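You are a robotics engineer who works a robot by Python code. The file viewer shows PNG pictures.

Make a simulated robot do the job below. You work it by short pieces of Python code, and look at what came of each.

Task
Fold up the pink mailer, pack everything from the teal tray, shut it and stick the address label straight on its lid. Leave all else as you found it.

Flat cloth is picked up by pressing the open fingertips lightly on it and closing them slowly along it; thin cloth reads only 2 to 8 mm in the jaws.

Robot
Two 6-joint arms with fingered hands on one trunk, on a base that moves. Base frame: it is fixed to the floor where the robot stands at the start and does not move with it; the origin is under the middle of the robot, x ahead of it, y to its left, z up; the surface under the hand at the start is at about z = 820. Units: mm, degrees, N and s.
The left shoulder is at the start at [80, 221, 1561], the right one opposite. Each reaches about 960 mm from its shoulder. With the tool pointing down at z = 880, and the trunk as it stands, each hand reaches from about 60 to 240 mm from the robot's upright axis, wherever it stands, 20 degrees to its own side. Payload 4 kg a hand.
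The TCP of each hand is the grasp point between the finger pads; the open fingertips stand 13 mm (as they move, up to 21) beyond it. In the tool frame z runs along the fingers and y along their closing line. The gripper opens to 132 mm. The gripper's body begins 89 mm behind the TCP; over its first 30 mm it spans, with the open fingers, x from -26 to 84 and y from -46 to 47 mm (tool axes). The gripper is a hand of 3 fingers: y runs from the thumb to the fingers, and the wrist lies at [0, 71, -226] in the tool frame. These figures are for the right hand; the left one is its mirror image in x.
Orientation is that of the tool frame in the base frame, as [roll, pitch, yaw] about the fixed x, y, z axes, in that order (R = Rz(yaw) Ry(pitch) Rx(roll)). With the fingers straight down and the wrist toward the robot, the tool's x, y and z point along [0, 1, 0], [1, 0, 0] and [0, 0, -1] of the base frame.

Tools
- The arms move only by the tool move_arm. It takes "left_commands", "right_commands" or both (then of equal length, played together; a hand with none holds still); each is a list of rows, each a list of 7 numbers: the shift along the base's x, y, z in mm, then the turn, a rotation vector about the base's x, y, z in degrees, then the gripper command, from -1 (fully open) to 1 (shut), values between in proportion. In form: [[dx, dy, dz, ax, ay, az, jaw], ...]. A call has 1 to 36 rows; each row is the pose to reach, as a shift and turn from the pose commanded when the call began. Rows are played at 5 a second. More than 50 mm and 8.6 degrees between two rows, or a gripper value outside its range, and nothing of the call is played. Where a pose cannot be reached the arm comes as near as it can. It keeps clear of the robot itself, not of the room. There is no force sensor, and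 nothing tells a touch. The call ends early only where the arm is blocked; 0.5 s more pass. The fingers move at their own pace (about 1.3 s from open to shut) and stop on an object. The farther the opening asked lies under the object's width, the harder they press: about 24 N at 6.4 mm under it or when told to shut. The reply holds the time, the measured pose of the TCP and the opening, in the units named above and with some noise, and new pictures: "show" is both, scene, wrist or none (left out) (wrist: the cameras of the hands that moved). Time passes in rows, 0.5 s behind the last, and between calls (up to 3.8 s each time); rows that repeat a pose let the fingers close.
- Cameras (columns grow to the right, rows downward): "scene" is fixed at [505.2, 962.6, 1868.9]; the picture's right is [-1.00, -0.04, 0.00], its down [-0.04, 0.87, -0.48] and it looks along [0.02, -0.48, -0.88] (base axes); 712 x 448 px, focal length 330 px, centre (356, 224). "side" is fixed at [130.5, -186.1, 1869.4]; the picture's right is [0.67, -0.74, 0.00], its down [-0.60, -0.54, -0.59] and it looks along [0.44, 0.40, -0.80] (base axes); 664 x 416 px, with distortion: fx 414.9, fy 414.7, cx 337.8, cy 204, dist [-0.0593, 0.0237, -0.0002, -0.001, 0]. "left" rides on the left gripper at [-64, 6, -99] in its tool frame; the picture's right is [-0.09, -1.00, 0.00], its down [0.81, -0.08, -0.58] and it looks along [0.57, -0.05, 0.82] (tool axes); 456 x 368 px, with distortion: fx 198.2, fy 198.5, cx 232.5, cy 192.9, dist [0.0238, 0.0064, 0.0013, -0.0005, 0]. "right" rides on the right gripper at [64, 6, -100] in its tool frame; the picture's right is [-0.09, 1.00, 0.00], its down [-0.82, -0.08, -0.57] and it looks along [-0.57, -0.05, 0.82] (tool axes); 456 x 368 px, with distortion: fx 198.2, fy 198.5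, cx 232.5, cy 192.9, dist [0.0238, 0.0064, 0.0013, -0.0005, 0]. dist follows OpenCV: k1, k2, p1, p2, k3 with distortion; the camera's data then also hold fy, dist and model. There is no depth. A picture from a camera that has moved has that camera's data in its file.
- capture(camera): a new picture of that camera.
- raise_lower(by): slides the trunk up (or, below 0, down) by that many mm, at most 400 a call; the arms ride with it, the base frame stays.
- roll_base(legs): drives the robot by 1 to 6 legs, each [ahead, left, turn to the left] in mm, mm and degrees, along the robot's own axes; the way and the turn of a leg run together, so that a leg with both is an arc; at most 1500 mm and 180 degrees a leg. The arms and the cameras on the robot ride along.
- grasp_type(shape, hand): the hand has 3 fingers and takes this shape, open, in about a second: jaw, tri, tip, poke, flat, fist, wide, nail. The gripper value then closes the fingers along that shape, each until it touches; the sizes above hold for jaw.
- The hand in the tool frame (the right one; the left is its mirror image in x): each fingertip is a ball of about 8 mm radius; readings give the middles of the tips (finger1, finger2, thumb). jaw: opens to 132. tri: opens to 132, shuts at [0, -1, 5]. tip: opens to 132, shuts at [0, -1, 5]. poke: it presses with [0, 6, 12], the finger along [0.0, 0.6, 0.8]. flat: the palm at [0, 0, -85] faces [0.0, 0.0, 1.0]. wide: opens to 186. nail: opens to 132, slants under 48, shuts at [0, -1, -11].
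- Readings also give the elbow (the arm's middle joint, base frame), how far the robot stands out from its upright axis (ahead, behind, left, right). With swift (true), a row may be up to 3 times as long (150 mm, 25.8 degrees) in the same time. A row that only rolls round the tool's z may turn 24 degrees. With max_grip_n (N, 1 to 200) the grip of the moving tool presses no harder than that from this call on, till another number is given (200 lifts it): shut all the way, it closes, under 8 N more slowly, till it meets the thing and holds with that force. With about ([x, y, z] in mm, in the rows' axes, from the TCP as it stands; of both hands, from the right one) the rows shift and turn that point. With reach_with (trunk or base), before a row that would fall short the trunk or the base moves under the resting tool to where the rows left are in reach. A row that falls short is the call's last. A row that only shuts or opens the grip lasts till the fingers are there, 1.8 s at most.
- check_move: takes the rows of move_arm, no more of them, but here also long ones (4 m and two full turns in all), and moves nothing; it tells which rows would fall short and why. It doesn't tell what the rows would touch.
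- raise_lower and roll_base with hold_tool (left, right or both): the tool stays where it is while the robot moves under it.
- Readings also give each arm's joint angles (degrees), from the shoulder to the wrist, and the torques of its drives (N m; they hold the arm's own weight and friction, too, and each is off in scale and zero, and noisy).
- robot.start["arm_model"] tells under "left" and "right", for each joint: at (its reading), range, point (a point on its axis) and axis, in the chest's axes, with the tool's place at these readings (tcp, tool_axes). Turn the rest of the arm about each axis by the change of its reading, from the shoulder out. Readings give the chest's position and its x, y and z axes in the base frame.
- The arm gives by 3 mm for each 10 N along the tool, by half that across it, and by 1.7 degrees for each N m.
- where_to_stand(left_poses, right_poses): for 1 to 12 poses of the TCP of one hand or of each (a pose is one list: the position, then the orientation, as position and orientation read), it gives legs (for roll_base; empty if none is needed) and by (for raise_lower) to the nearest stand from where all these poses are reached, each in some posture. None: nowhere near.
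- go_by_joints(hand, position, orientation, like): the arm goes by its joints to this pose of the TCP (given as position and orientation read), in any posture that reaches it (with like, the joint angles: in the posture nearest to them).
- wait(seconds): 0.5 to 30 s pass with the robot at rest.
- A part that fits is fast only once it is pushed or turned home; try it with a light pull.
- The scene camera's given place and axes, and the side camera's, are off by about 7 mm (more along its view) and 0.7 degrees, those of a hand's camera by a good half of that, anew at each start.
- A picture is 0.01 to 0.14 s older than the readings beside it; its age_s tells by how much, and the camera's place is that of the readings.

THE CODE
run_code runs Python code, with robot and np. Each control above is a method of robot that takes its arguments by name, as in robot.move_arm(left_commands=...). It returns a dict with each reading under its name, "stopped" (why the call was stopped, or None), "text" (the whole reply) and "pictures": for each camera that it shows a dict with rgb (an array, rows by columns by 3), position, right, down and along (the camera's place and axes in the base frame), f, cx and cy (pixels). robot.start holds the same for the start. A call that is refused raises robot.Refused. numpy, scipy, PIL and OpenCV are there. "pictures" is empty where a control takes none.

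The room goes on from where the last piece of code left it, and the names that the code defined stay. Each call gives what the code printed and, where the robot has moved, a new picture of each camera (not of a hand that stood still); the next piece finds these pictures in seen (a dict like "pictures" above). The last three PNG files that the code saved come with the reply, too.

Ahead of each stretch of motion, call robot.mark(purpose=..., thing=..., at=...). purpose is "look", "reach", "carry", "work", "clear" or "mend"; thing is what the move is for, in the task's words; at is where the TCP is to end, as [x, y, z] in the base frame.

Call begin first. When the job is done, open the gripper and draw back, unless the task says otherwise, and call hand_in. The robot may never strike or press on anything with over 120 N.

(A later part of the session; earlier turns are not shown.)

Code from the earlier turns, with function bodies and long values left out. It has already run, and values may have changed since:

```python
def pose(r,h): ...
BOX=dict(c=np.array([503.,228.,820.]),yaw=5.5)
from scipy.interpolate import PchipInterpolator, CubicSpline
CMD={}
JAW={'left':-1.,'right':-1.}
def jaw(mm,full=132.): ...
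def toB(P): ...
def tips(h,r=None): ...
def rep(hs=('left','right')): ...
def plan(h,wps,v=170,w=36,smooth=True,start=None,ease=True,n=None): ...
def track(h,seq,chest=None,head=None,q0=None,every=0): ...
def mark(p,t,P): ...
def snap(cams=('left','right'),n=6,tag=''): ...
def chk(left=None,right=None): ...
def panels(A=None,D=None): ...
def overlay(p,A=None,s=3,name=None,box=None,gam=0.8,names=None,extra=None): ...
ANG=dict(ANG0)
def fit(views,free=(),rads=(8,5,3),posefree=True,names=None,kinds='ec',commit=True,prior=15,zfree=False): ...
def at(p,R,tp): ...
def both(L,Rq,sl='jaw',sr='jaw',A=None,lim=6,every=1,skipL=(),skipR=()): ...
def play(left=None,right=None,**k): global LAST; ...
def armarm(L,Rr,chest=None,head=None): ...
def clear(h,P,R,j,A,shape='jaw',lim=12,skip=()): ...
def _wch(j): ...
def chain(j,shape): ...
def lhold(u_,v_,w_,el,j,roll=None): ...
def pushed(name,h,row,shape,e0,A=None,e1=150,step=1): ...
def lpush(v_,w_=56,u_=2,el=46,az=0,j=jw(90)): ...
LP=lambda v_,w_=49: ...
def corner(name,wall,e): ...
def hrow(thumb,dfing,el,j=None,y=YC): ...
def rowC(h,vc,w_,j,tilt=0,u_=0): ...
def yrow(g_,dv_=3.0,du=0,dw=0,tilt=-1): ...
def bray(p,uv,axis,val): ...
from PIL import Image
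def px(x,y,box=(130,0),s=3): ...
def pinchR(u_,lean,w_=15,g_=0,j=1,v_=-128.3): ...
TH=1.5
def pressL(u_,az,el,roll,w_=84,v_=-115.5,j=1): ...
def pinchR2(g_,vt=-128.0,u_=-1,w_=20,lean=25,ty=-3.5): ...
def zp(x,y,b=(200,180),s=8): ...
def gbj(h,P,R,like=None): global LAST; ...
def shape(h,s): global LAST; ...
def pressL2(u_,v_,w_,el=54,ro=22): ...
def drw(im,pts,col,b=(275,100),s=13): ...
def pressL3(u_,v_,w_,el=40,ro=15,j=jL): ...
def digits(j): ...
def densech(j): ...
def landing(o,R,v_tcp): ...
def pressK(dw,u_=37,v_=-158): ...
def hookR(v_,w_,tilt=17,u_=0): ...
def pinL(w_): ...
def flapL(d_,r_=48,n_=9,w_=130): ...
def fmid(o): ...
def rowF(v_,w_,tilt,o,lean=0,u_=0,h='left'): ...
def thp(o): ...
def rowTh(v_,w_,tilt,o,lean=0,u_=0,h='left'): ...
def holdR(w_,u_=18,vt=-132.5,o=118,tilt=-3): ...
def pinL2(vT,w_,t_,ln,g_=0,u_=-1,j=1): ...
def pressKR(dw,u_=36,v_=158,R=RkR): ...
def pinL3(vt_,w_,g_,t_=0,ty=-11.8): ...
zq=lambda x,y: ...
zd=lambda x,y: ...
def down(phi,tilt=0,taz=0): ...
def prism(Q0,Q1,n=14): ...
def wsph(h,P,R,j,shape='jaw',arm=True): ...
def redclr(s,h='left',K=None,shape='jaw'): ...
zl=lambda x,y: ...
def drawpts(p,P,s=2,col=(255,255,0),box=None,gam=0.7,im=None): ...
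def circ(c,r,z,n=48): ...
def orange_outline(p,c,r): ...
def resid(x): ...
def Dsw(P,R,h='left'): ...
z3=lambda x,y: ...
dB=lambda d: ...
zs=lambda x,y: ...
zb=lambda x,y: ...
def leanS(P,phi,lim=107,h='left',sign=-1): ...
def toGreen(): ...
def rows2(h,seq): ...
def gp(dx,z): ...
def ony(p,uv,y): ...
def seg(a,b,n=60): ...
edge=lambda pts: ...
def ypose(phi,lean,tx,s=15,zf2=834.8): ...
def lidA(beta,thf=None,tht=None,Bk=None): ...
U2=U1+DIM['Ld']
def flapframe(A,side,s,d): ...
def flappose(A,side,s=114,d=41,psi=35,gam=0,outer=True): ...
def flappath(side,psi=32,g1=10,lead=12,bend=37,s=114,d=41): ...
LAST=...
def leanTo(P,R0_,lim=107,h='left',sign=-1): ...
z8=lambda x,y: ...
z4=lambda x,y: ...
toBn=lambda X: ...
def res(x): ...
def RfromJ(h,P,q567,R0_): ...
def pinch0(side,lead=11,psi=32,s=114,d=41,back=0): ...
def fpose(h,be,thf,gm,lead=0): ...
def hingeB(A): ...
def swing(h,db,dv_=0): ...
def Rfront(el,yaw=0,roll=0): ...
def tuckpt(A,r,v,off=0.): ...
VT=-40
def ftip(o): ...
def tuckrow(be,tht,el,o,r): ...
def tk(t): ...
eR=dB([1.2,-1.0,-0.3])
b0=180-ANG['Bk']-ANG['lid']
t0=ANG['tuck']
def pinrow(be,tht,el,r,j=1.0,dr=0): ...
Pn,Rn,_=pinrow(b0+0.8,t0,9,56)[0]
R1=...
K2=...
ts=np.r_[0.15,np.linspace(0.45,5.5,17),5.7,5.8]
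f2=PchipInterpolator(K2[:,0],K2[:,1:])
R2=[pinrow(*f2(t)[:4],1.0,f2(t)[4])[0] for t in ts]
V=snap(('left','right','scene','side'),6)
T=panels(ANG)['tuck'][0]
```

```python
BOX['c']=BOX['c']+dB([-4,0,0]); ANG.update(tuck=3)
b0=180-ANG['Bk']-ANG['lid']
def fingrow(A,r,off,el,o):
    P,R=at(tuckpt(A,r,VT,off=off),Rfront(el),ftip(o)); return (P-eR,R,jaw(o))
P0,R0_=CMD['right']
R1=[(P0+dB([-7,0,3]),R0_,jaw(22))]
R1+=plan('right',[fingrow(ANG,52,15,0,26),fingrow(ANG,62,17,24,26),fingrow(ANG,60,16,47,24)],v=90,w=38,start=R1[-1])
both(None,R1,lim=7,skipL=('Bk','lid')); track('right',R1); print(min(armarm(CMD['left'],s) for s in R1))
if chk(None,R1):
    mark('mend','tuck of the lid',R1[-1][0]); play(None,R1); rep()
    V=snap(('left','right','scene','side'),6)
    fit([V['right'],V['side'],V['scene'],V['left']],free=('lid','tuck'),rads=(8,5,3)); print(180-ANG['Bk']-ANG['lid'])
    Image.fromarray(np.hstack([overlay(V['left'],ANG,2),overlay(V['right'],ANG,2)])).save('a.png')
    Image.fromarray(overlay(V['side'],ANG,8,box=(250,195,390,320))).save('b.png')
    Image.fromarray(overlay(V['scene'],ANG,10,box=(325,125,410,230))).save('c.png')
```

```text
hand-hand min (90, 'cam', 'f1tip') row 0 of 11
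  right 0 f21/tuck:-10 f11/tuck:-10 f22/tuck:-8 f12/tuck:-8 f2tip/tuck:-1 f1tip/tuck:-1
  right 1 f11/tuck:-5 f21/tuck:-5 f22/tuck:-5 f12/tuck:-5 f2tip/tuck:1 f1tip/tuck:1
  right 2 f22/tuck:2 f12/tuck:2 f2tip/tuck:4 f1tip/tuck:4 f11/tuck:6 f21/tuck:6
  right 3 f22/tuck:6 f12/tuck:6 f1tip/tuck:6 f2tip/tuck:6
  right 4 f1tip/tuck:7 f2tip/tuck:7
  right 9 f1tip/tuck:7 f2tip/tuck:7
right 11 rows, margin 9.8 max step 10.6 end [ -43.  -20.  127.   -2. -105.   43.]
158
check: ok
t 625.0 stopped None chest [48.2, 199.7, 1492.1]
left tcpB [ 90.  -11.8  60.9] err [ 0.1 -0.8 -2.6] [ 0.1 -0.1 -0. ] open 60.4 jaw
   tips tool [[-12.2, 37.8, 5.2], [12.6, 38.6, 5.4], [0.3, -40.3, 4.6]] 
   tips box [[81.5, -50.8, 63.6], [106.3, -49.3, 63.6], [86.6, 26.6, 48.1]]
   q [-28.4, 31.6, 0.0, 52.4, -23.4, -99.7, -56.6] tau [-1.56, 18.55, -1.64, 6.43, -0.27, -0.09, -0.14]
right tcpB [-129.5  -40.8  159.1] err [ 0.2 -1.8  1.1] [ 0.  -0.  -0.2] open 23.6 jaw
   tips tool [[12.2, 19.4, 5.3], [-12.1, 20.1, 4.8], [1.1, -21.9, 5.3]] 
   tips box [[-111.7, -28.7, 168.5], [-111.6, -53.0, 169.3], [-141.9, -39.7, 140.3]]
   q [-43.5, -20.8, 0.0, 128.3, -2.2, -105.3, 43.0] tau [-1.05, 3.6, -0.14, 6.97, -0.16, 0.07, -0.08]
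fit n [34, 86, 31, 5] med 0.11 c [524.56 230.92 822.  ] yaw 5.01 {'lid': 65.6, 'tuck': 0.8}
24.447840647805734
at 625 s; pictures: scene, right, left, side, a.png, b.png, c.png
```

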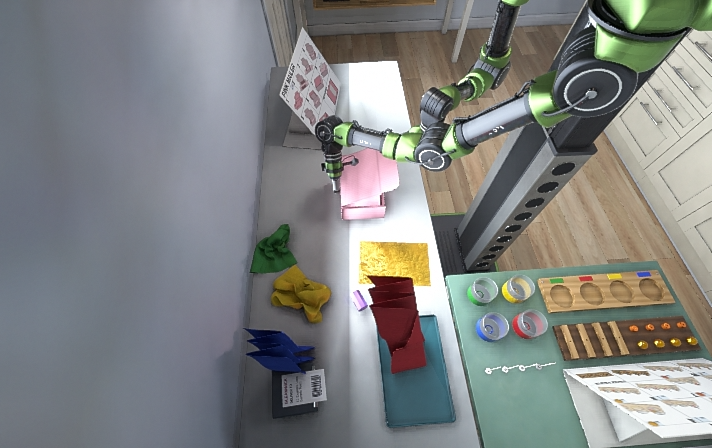

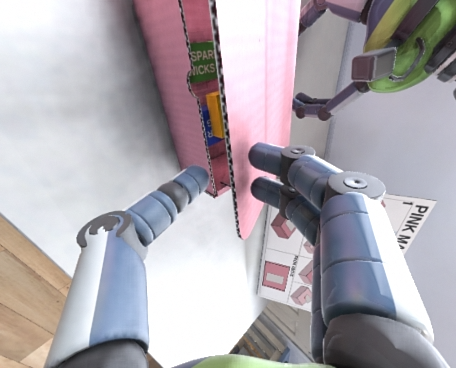

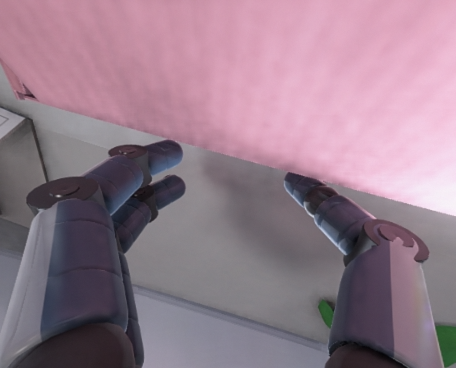

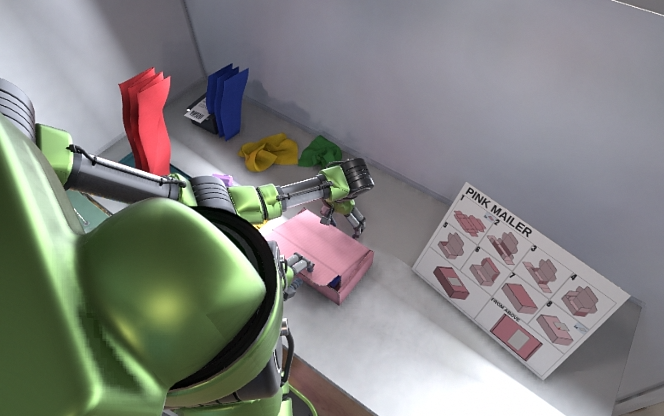

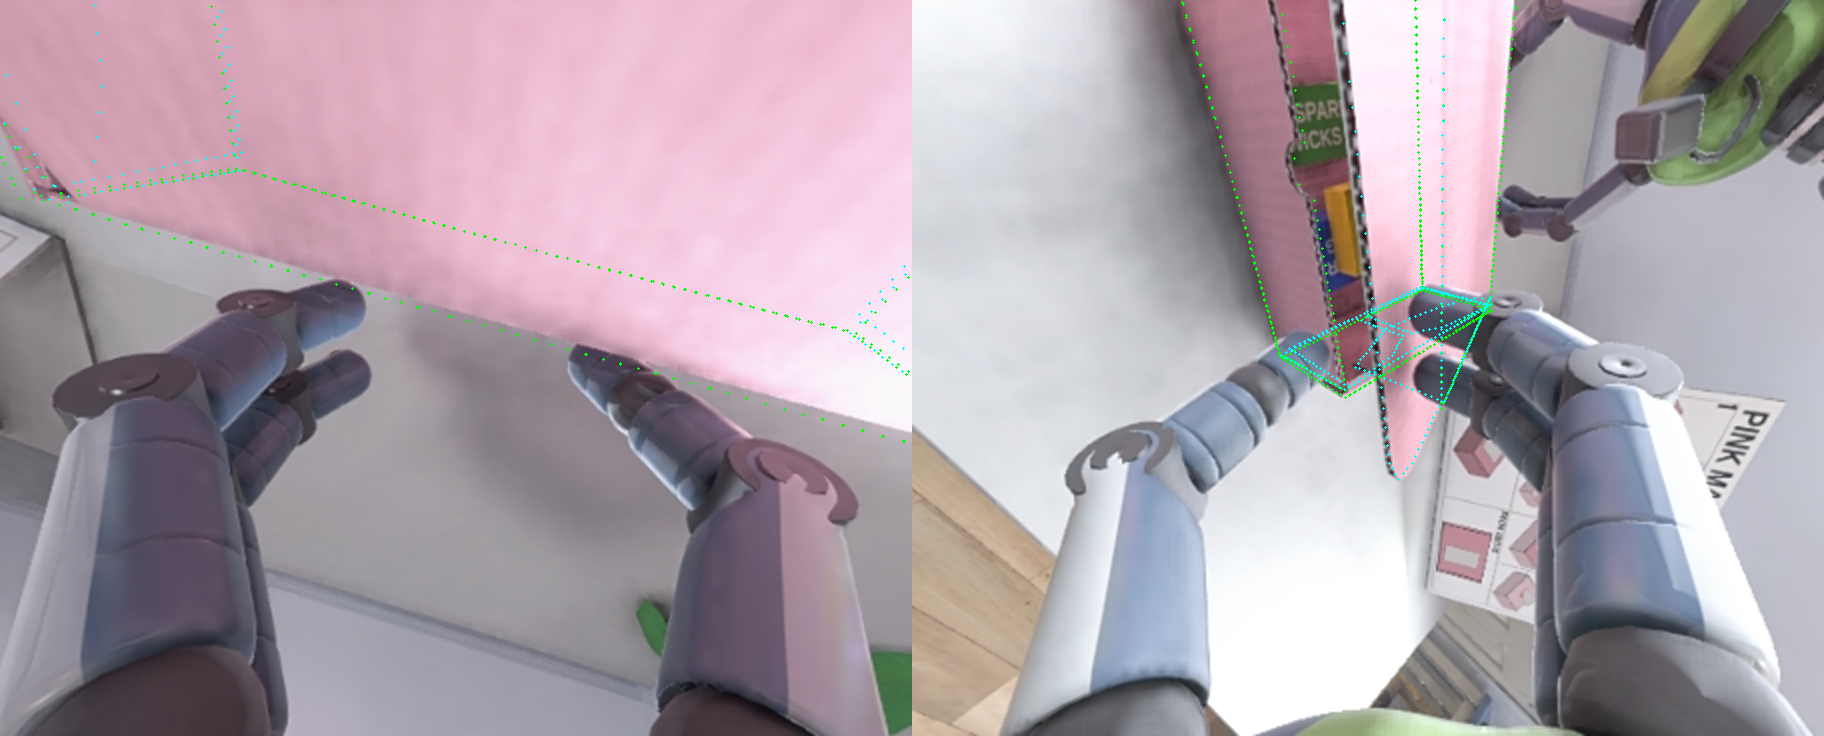

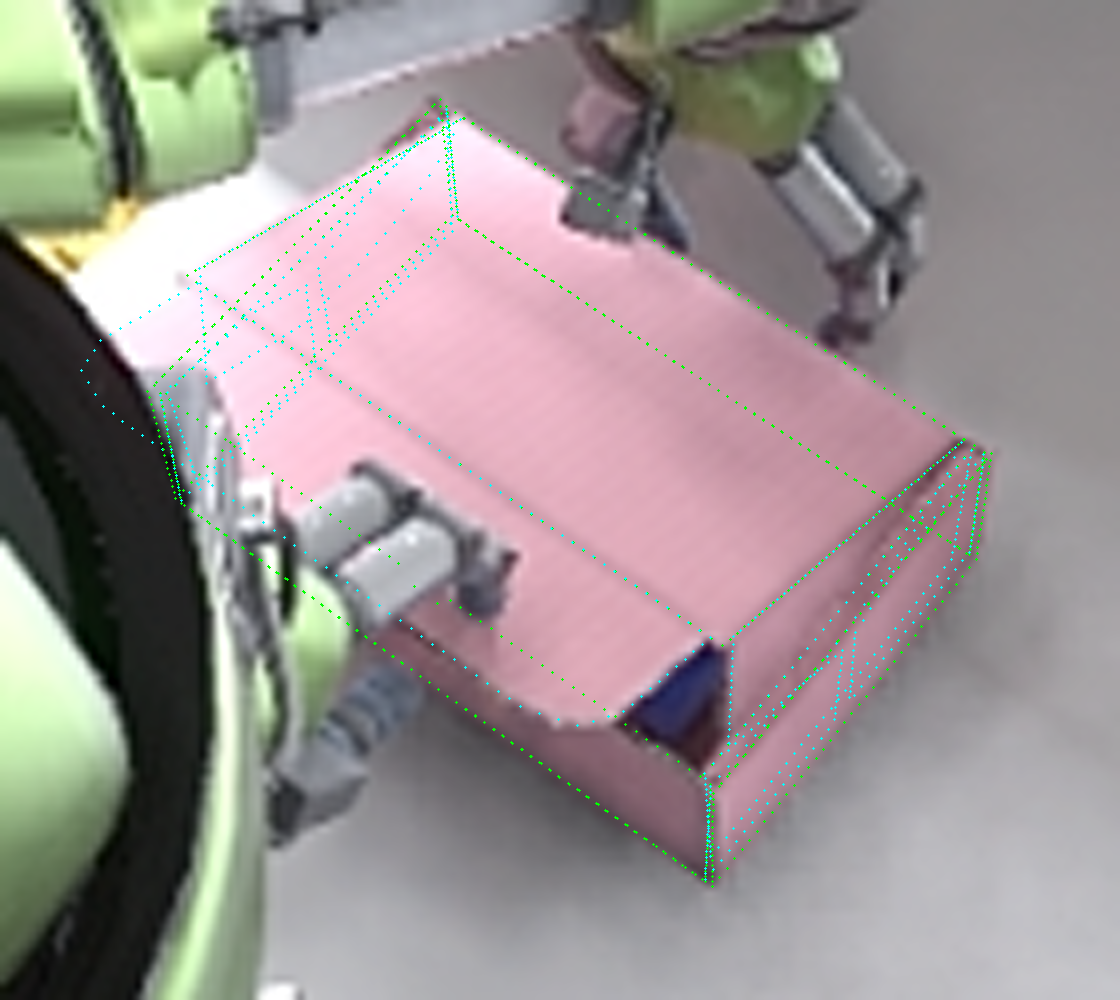

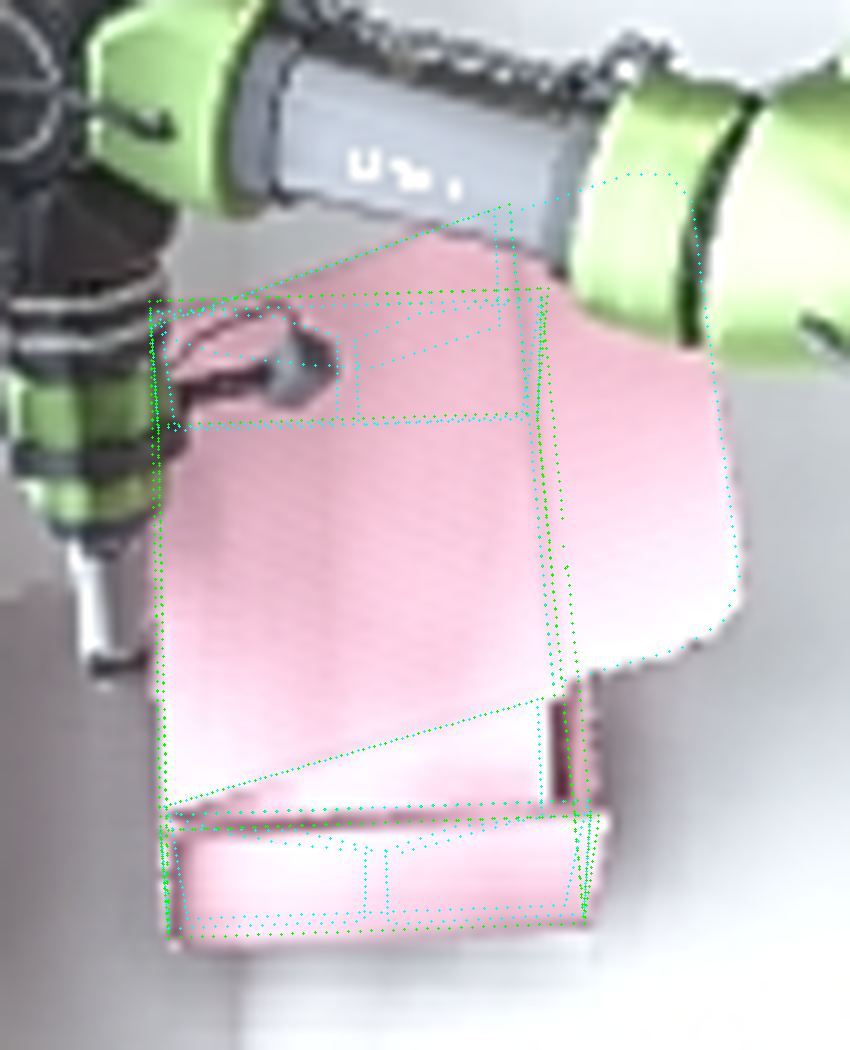

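```python
from scipy.optimize import brentq
eR=dB([0.8,-1.2,0.6]); corner=np.array([-76.0,0,74.2])
def sdc(be,tht):
    T=panels(lidA(be,87.5,tht))['tuck'][0]; return ((corner-[0,0,TH]-T[:3,3])@T[:3,:3])[2]
def banv(tht): return brentq(lambda b:sdc(b,tht),-3,40)
for t in (1,20,40,55,65,72,78,84,90,95,99): print(t,round(banv(t),1),np.round(tuckpt(lidA(banv(t),87.5,t),67.7,0),1)[[0,2]])
b0=180-ANG['Bk']-ANG['lid']; dir0=b0-ANG['tuck']; r0=59.5
def strow(be,tht,over=0.,el=50,o=18):
    r=r0-9*np.radians(dir0-(be-tht)); A=lidA(be,87.5,tht); return fingrow(A,r,8.3-over,el,o),A,r
SA=[(b0,1,-3),(b0-3,1,0),(15,2,0),(8,3,0),(2.5,4,0)]+[(banv(t),t,1.0) for t in (10,20,30,40,49,57,64,70,75)]
SB=[(banv(t),t,1.5) for t in (79,83,87,90,93,96,99)]+[(27,102,1.5),(29,106,1.5),(30,110,1.5)]
for x in SA[::2]+SB[::2]+SB[-1:]:
    s,A,r=strow(*x); print(np.round(x,1),round(r),np.round(toB(s[0]+eR+s[1]@ftip(18)),1)[[0,2]],clear('right',s[0]+eR,*s[1:],A,lim=9,skip=('tuck',)))
RA=[strow(*x)[0] for x in SA]; RB=[strow(*x)[0] for x in SB]; track('right',RA+RB); ok=chk(None,RA+RB)
print(clear('left',pose(LAST,'left')[0],CMD['left'][1],JAW['left'],ANG,lim=12))
```

```text
1 0.2 [-139.2   74. ]
20 0.7 [-135.7   54.2]
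40 1.5 [-124.9   36.3]
55 2.5 [-113.2   27. ]
65 3.5 [-104.2   23.9]
72 4.7 [-97.9  24. ]
78 6.4 [-92.7  26.5]
84 9.3 [-88.1  32.6]
90 14.1 [-84.2  44.4]
95 19.9 [-80.8  59.1]
99 25.7 [-77.   73.4]
[24.4  1.  -3. ] 59 [-108.   169.9] 
[15  2  0] 58 [-120.8  134. ] 
[2.5 4.  0. ] 56 [-127.1   87.9] 
[ 0.7 20.   1. ] 53 [-124.   66.] 
[ 1.5 40.   1. ] 50 [-115.4   53.2] 
[ 2.6 57.   1. ] 47 [-105.4   47. ] 
[ 4.3 70.   1. ] 45 [-97.2  46.9] 
[ 6.8 79.   1.5] 44 [-91.2  51.4] f1tip/F:6 f2tip/F:6 f22/F:8 f12/F:8
[11.4 87.   1.5] 44 [-86.8  62.4] f1tip/F:2 f2tip/F:2 f22/F:4 f12/F:4
[17.4 93.   1.5] 44 [-83.   77.4] f1tip/F:-1 f2tip/F:-1 f22/F:4 f12/F:4
[25.7 99.   1.5] 44 [-76.8  97.8] 
[ 29.  106.    1.5] 44 [-70.1 104.8] 
[ 30.  110.    1.5] 43 [-66.6 106.7] 
right 24 rows, margin 5.6 max step 4.5 end [ -37.  -15.  114.    0. -100.   37.]
check: ok
f12/Bk:2 f12/lid:3 f1tip/Bk:3 th1/Bk:3 th1/lid:3 th2/Bk:3 th2/lid:5 thtip/Bk:6 f1tip/lid:7
at 625 s; pictures: scene, side
```

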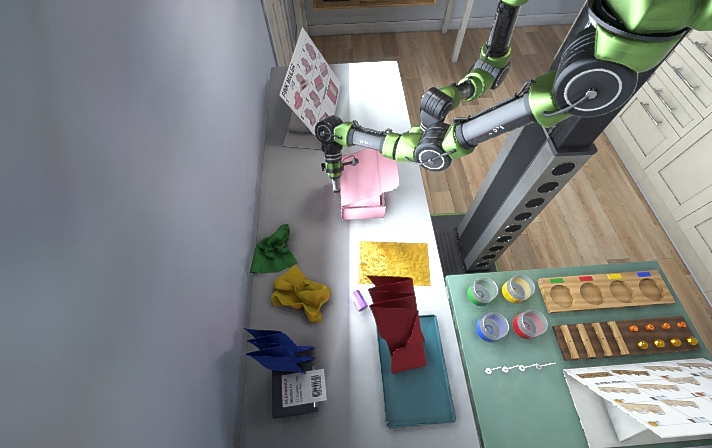

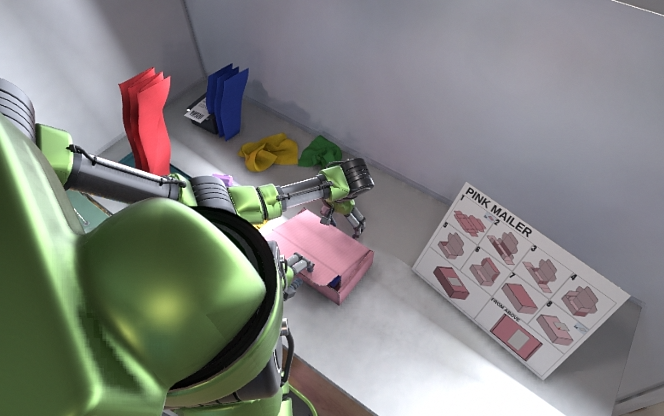

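```python
PL,RL=CMD['left']
L=[(PL+dB([-d,0,0]),RL,JAW['left']) for d in (2,4.5,5.5,5.5,5.5,5.5,5.5,5.5,5.7,6,6.3,6.6,7,7)]
mark('work','tuck of the lid',RA[-1][0]); play(L,RA); rep()
ANG.update(strow(*SA[-1])[1]); V=snap(('left','right','scene','side'),6)
Image.fromarray(np.hstack([overlay(V['left'],ANG,2),overlay(V['right'],ANG,2)])).save('a.png')
Image.fromarray(overlay(V['side'],ANG,8,box=(250,195,390,320))).save('b.png')
Image.fromarray(overlay(V['scene'],ANG,10,box=(325,125,410,230))).save('c.png')
```

```text
t 628.3 stopped None chest [46.6, 202.2, 1492.2]
left tcpB [92.2 -7.5 61.4] err [ 2.3 -0.5 -2.1] [ 0.2 -0.4  0.1] open 60.1 jaw
   tips tool [[-12.2, 37.8, 5.2], [12.6, 38.6, 5.4], [0.0, -39.7, 4.3]] 
   tips box [[84.4, -46.7, 64.0], [109.1, -44.7, 64.2], [88.0, 30.2, 49.0]]
   q [-28.6, 30.8, 0.0, 53.8, -23.4, -100.1, -56.5] tau [-3.58, 14.61, -1.38, 4.24, 0.98, -1.46, -0.87]
right tcpB [-115.2  -40.3   43.5] err [-4.1 -1.5  2.4] [ 0.2  0.1 -0.1] open 16.0 jaw
   tips tool [[12.3, 11.2, 3.4], [-11.4, 11.7, 2.8], [-0.4, -18.4, 3.8]] 
   tips box [[-104.4, -28.0, 48.1], [-104.5, -51.8, 48.8], [-126.9, -40.6, 28.8]]
   q [-40.4, -19.2, 0.0, 108.8, 0.2, -89.6, 41.2] tau [1.54, 6.83, 0.29, 5.53, -1.72, 1.52, 0.19]
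at 628 s; pictures: scene, right, left, side, a.png, b.png, c.png
```

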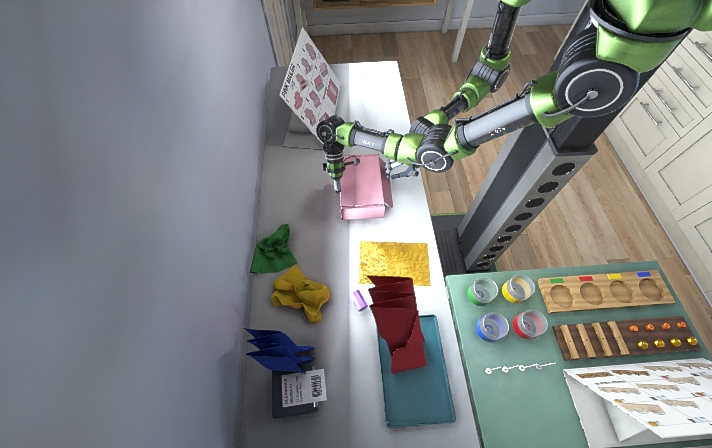

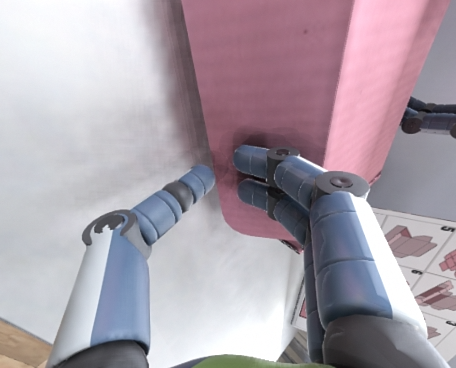

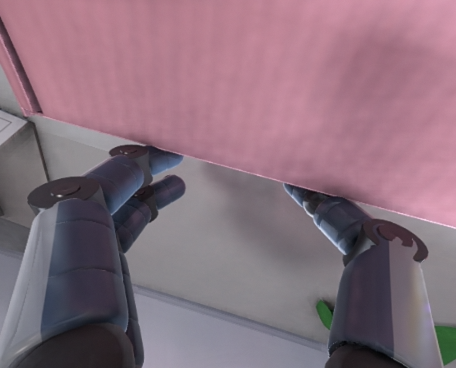

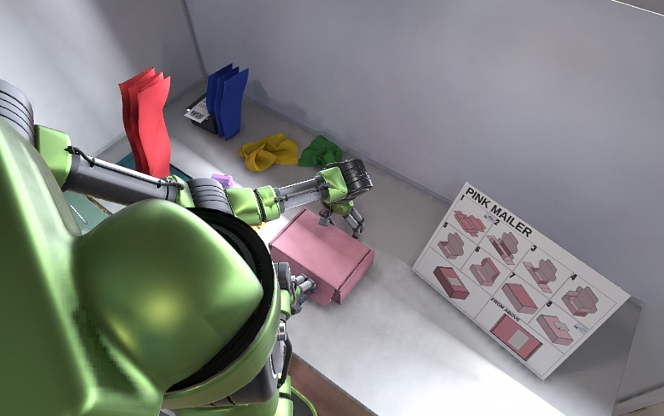

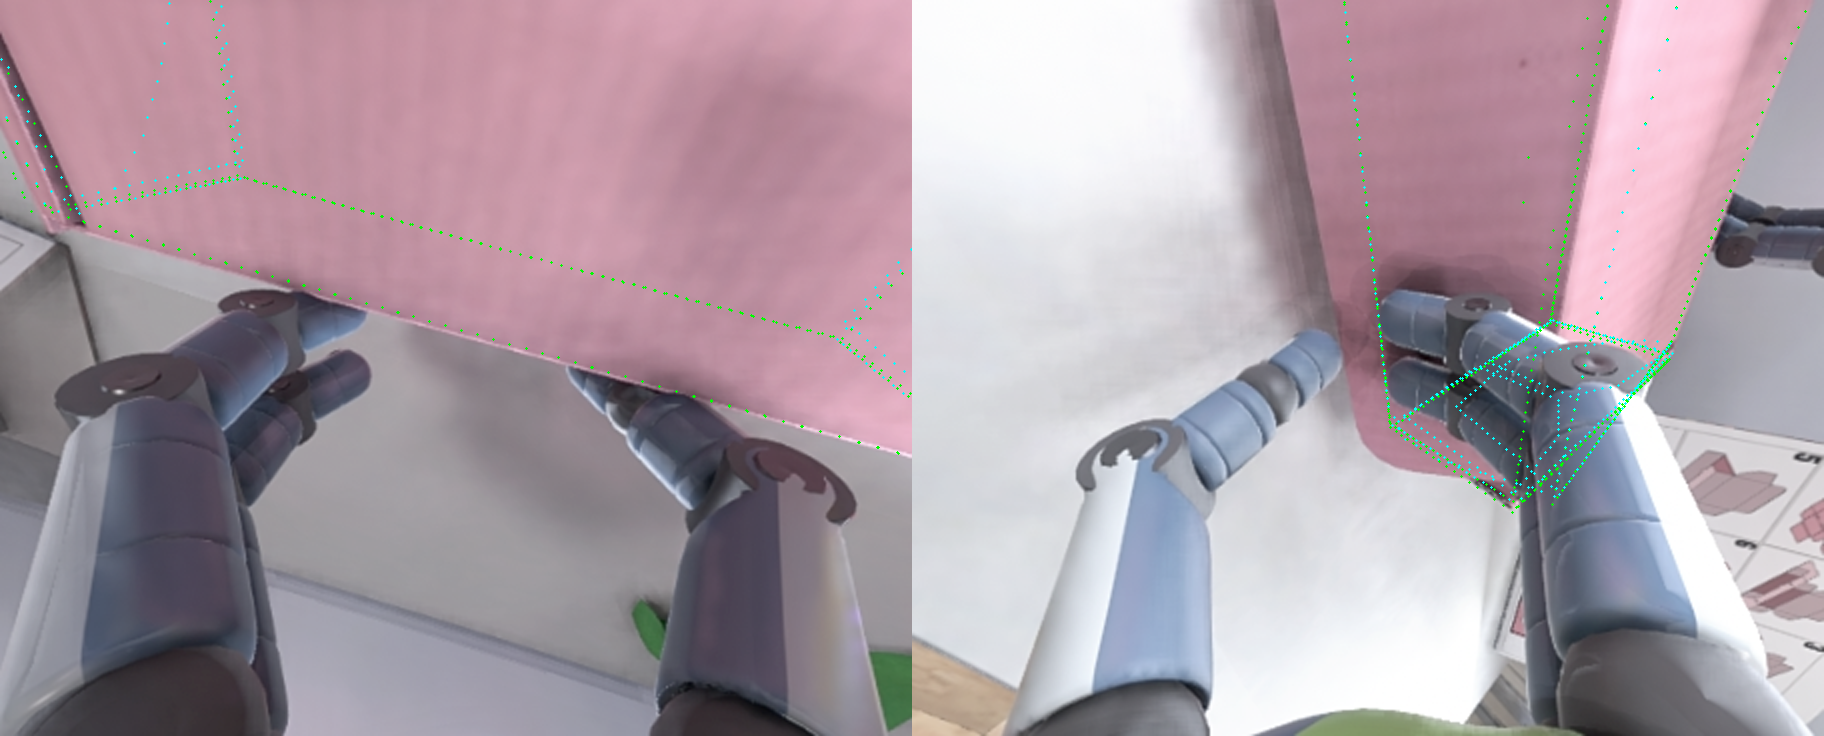

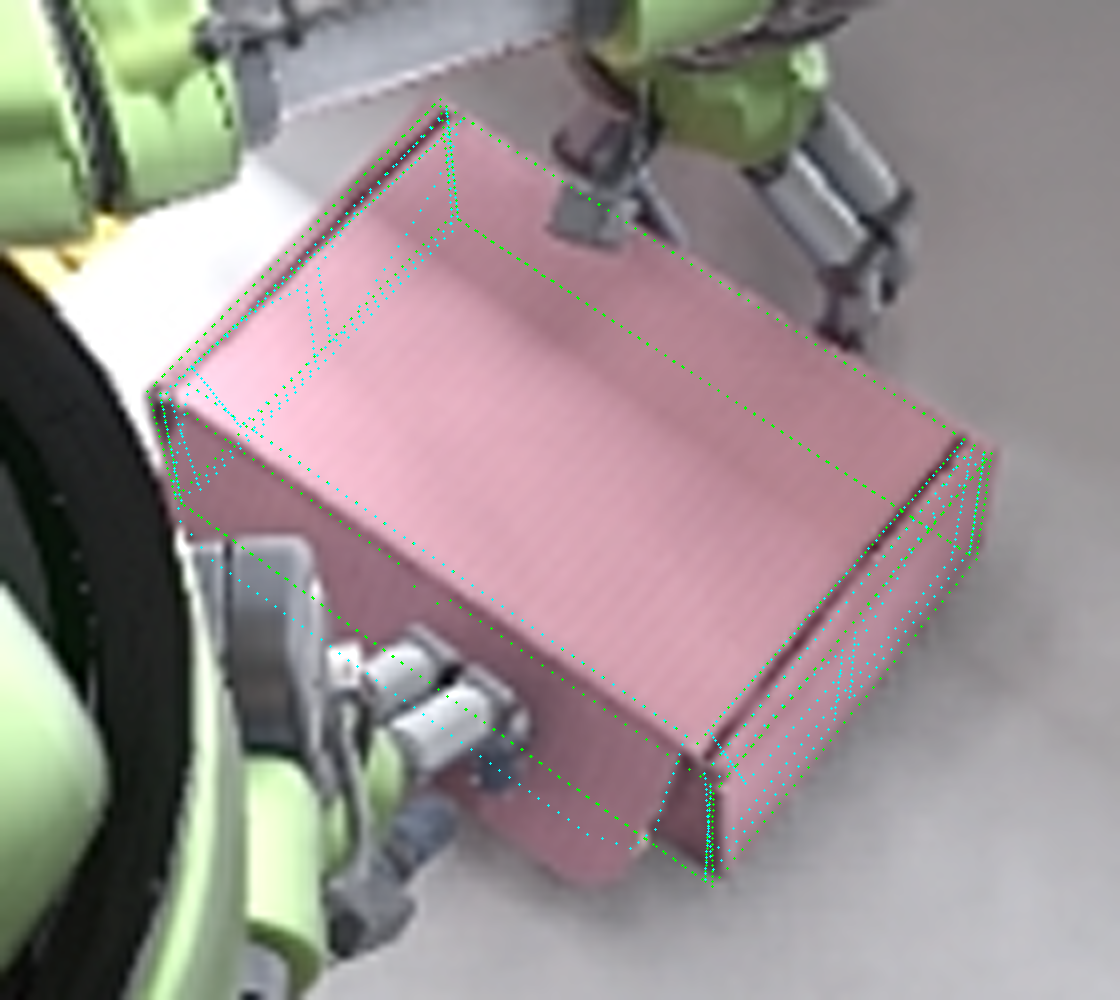

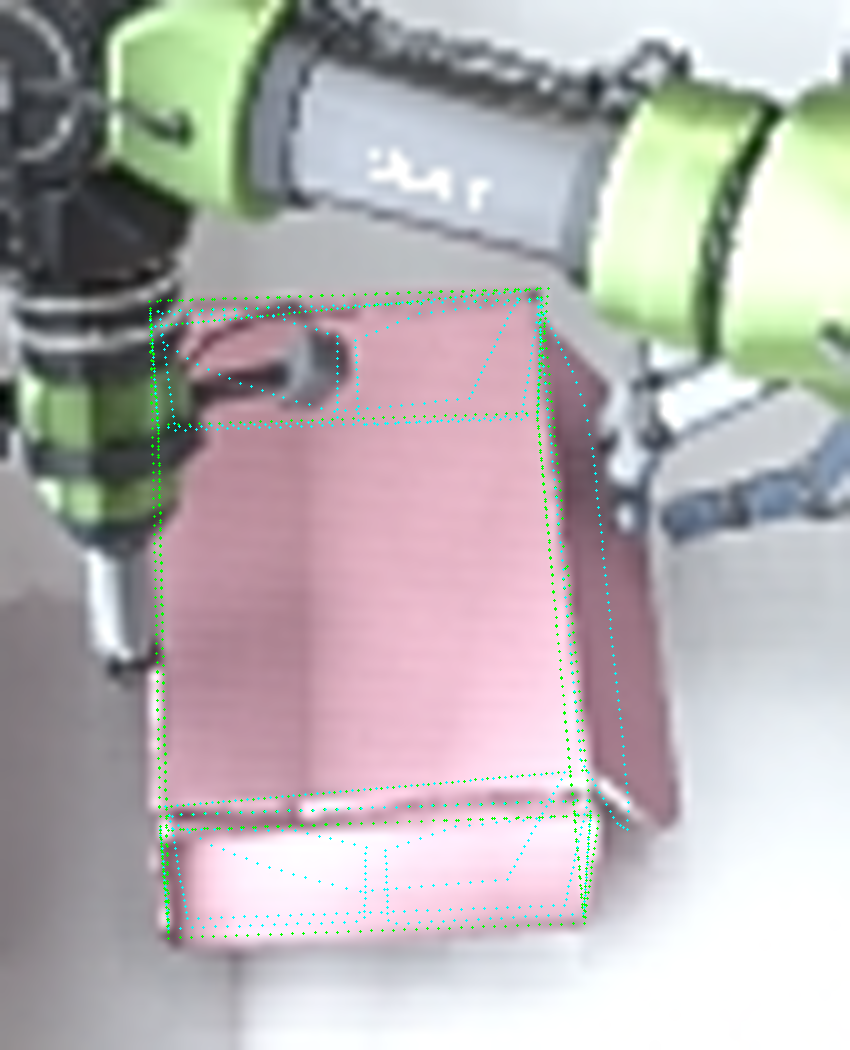

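```python
ANG.update(lidA(2.5,87.5,58)); BOX['c']=BOX['c']+dB([1,0,0])
fit([V['right'],V['side'],V['scene'],V['left']],free=('lid','tuck'),rads=(8,5,3)); print(180-ANG['Bk']-ANG['lid'])
T=panels(ANG)['tuck'][0]; print([np.round((toB(t)-[0,0,TH]-T[:3,3])@T[:3,:3]-[U2,0,0],1) for t in tips('right')],sdc(180-ANG['Bk']-ANG['lid'],ANG['tuck']))
cm=toB(CMD['right'][0]+CMD['right'][1]@ftip(18)); ac=np.mean([toB(t) for t in tips('right')[:2]],0); print(cm,ac,ac-cm)
Image.fromarray(overlay(V['right'],ANG,3)).save('a.png')
Image.fromarray(overlay(V['side'],ANG,8,box=(250,195,390,320))).save('b.png')
Image.fromarray(overlay(V['scene'],ANG,10,box=(325,125,410,230))).save('c.png')
```

```text
fit n [44, 91, 42, 8] med 0.15 c [520.76 229.82 822.  ] yaw 5.75 {'lid': 87.7, 'tuck': 59.7}
2.260436456400356
[array([ 42.5, -26. ,  -7.9]), array([ 42.1, -49.7,  -8.5]), array([ 71. , -38.3, -16.6])] -0.9262553699442819
[-91.48 -36.86  48.22] [-101.06  -37.84   48.47] [-9.58 -0.98  0.25]
at 628 s; pictures: a.png, b.png, c.png
```

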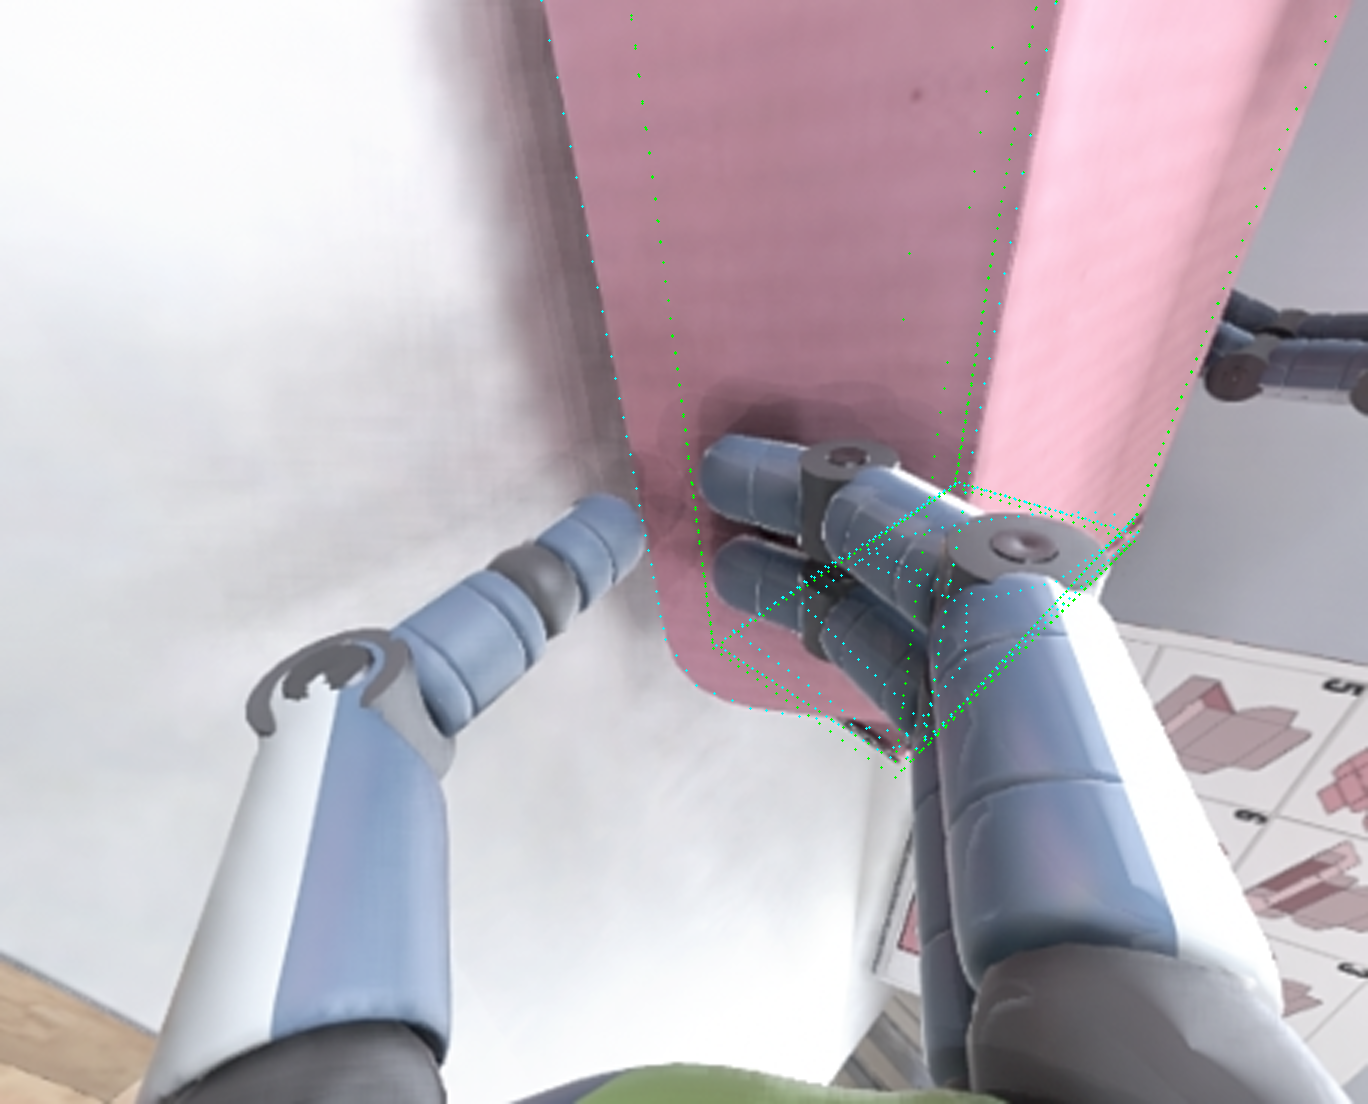

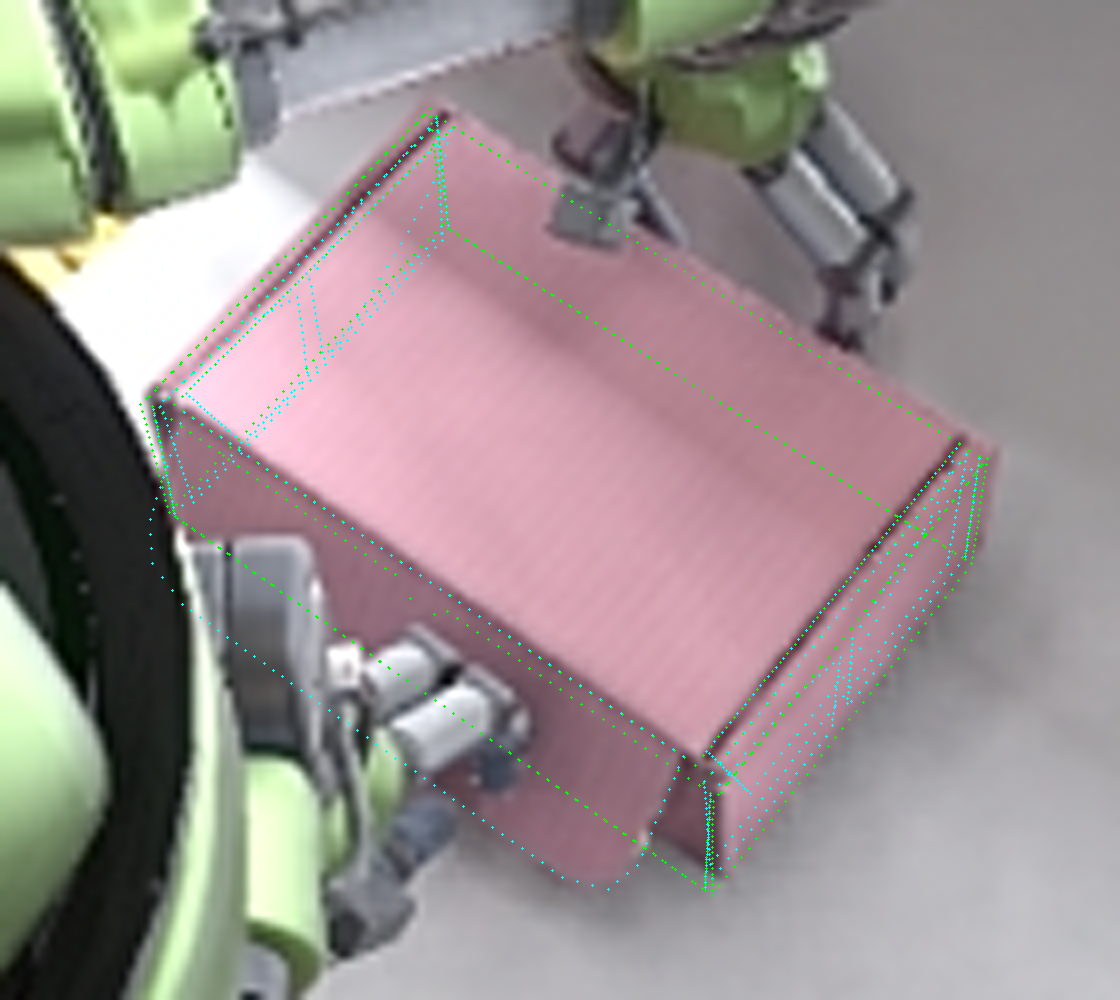

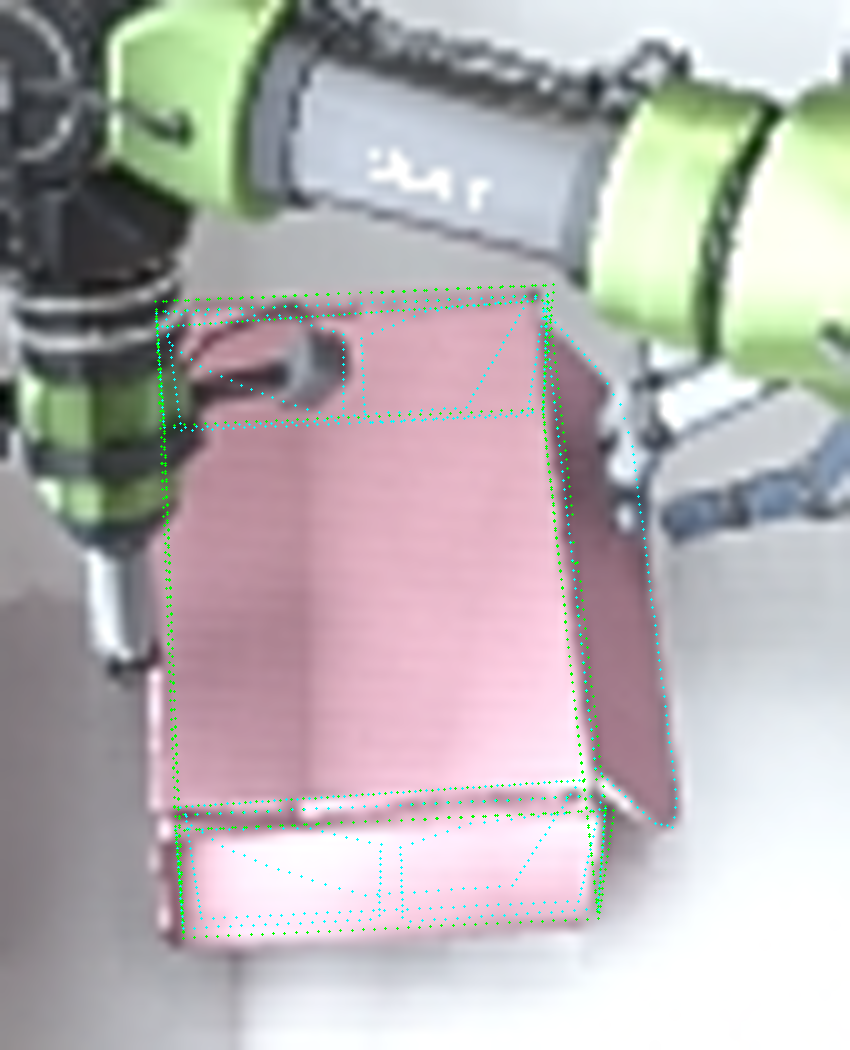

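```python
BOX.update(c=np.array([524.8,230.6,822.]),yaw=5.5); corner=np.array([-75.3,0,74.2]); print(banv(59.7))
A=lidA(2.4,87.5,59.7); T=panels(A)['tuck'][0]; fc=np.mean([(toB(t)-[0,0,TH]-T[:3,3])@T[:3,:3]-[U2,0,0] for t in tips('right')[:2]],0); print(fc)
VT=toB(CMD['right'][0])[1]
def srow(be,tht,give,o,el=50):
    r=fc[0]-9*np.radians((tht-be)-57.3+(el-50)); A=lidA(be,87.5,tht); p=tuckpt(A,r,VT,off=-fc[2]-0.75)
    P,R=at(p+give,Rfront(el),ftip(o)); return (P,R,jaw(o)),A,p
SB=[(banv(t),t,np.array([gu,0,gw]),o) for t,gu,gw,o in ((65,10,0,18),(70,10.5,0,18),(75,11,0.3,18),(79,11.5,0.6,18),(82.5,12,1,18),(85.5,12,1.3,21),(88,12,1.5,24),(90.5,12,1.5,27),(93,12,1.5,30),(95,12,1.5,33),(97,12,1.5,36),(99,12,1.5,36))]+[(27.7,102,np.array([12,0,1.5]),36),(29.3,105,np.array([12,0,1.5]),36),(30,108,np.array([12,0,1.]),36)]
for x in SB[::2]:
    s,A,p=srow(*x); print(round(x[0],1),x[1],np.round(p[[0,2]],1),'tip',np.round(tuckpt(A,67.7,0)[[0,2]],1),'thumb',np.round(toB(s[0]+s[1]@[0,-9-x[3]/2,4])[[0,2]]-[4.5,0],1))
RB=[srow(*x)[0] for x in SB]; print(np.round(toB(RB[0][0])-toB(CMD['right'][0]),1))
PL,RL=CMD['left']; L=[(PL+dB([-min(1.5,0.3*i),0,0]),RL,JAW['left']) for i in range(1,7)]
track('right',RB)
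if chk(L,RB):
    mark('work','tuck of the lid',RB[-1][0]); play(L,RB); rep()
    ANG.update(srow(*SB[-1])[1]); V=snap(('left','right','scene','side'),6)
    Image.fromarray(overlay(V['right'],ANG,3)).save('a.png')
    Image.fromarray(overlay(V['side'],ANG,8,box=(250,195,390,320))).save('b.png')
    Image.fromarray(overlay(V['scene'],ANG,10,box=(325,125,410,230))).save('c.png')
```

```text
2.494161794479289
[ 44.74 -38.66 -11.22]
3.0 65 [-101.9   48.1] tip [-103.8   22.3] thumb [-123.8   26.4]
4.8 75 [-96.   49.8] tip [-94.6  22.7] thumb [-117.    28.3]
7.5 82.5 [-91.9  55.4] tip [-88.5  27.9] thumb [-111.9   34.7]
11.1 88 [-89.1  64.4] tip [-84.8  36.6] thumb [-113.7   40.3]
16.3 93 [-86.1  77.4] tip [-81.9  49.7] thumb [-115.2   49.5]
21.7 97 [-82.5  91. ] tip [-78.9  63.4] thumb [-116.2   59.2]
27.7 102 [-76.7 105.3] tip [-73.6  77.8] thumb [-110.5   73.5]
30 108 [-71.3 109.7] tip [-66.5  81.9] thumb [-105.    77.4]
[ 3.5  0.  -0.1]
right 15 rows, margin 15.7 max step 1.9 end [-36. -15. 114.   0. -99.  36.]
check: ok
t 631.7 stopped None chest [49.5, 201.1, 1491.8]
left tcpB [90.6 -6.5 59.7] err [ 2.4  1.  -3.8] [ 0.1 -0.1  0.1] open 60.1 jaw
   tips tool [[-12.2, 37.8, 5.2], [12.6, 38.6, 5.4], [0.0, -39.7, 4.3]] 
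   tips box [[82.4, -45.6, 62.4], [107.2, -43.9, 62.4], [86.6, 31.2, 47.3]]
   q [-28.8, 29.9, 0.0, 55.1, -23.4, -100.9, -56.6] tau [-2.28, 17.27, -1.33, 5.89, -0.14, -0.44, -0.39]
right tcpB [-81.6 -40.1  99.3] err [ 0.8 -2.6  1.5] [ 0.1  0.5 -0.1] open 38.3 jaw
   tips tool [[12.0, 26.1, 5.6], [-12.0, 25.8, 5.0], [0.1, -27.0, 4.3]] 
   tips box [[-57.9, -28.1, 111.6], [-58.5, -52.1, 111.8], [-99.7, -39.9, 78.8]]
   q [-35.9, -15.4, 0.0, 115.0, 0.2, -99.8, 36.2] tau [0.48, 5.91, 0.07, 7.7, -0.34, 0.05, 0.01]
at 632 s; pictures: scene, right, left, side, a.png, b.png, c.png
```

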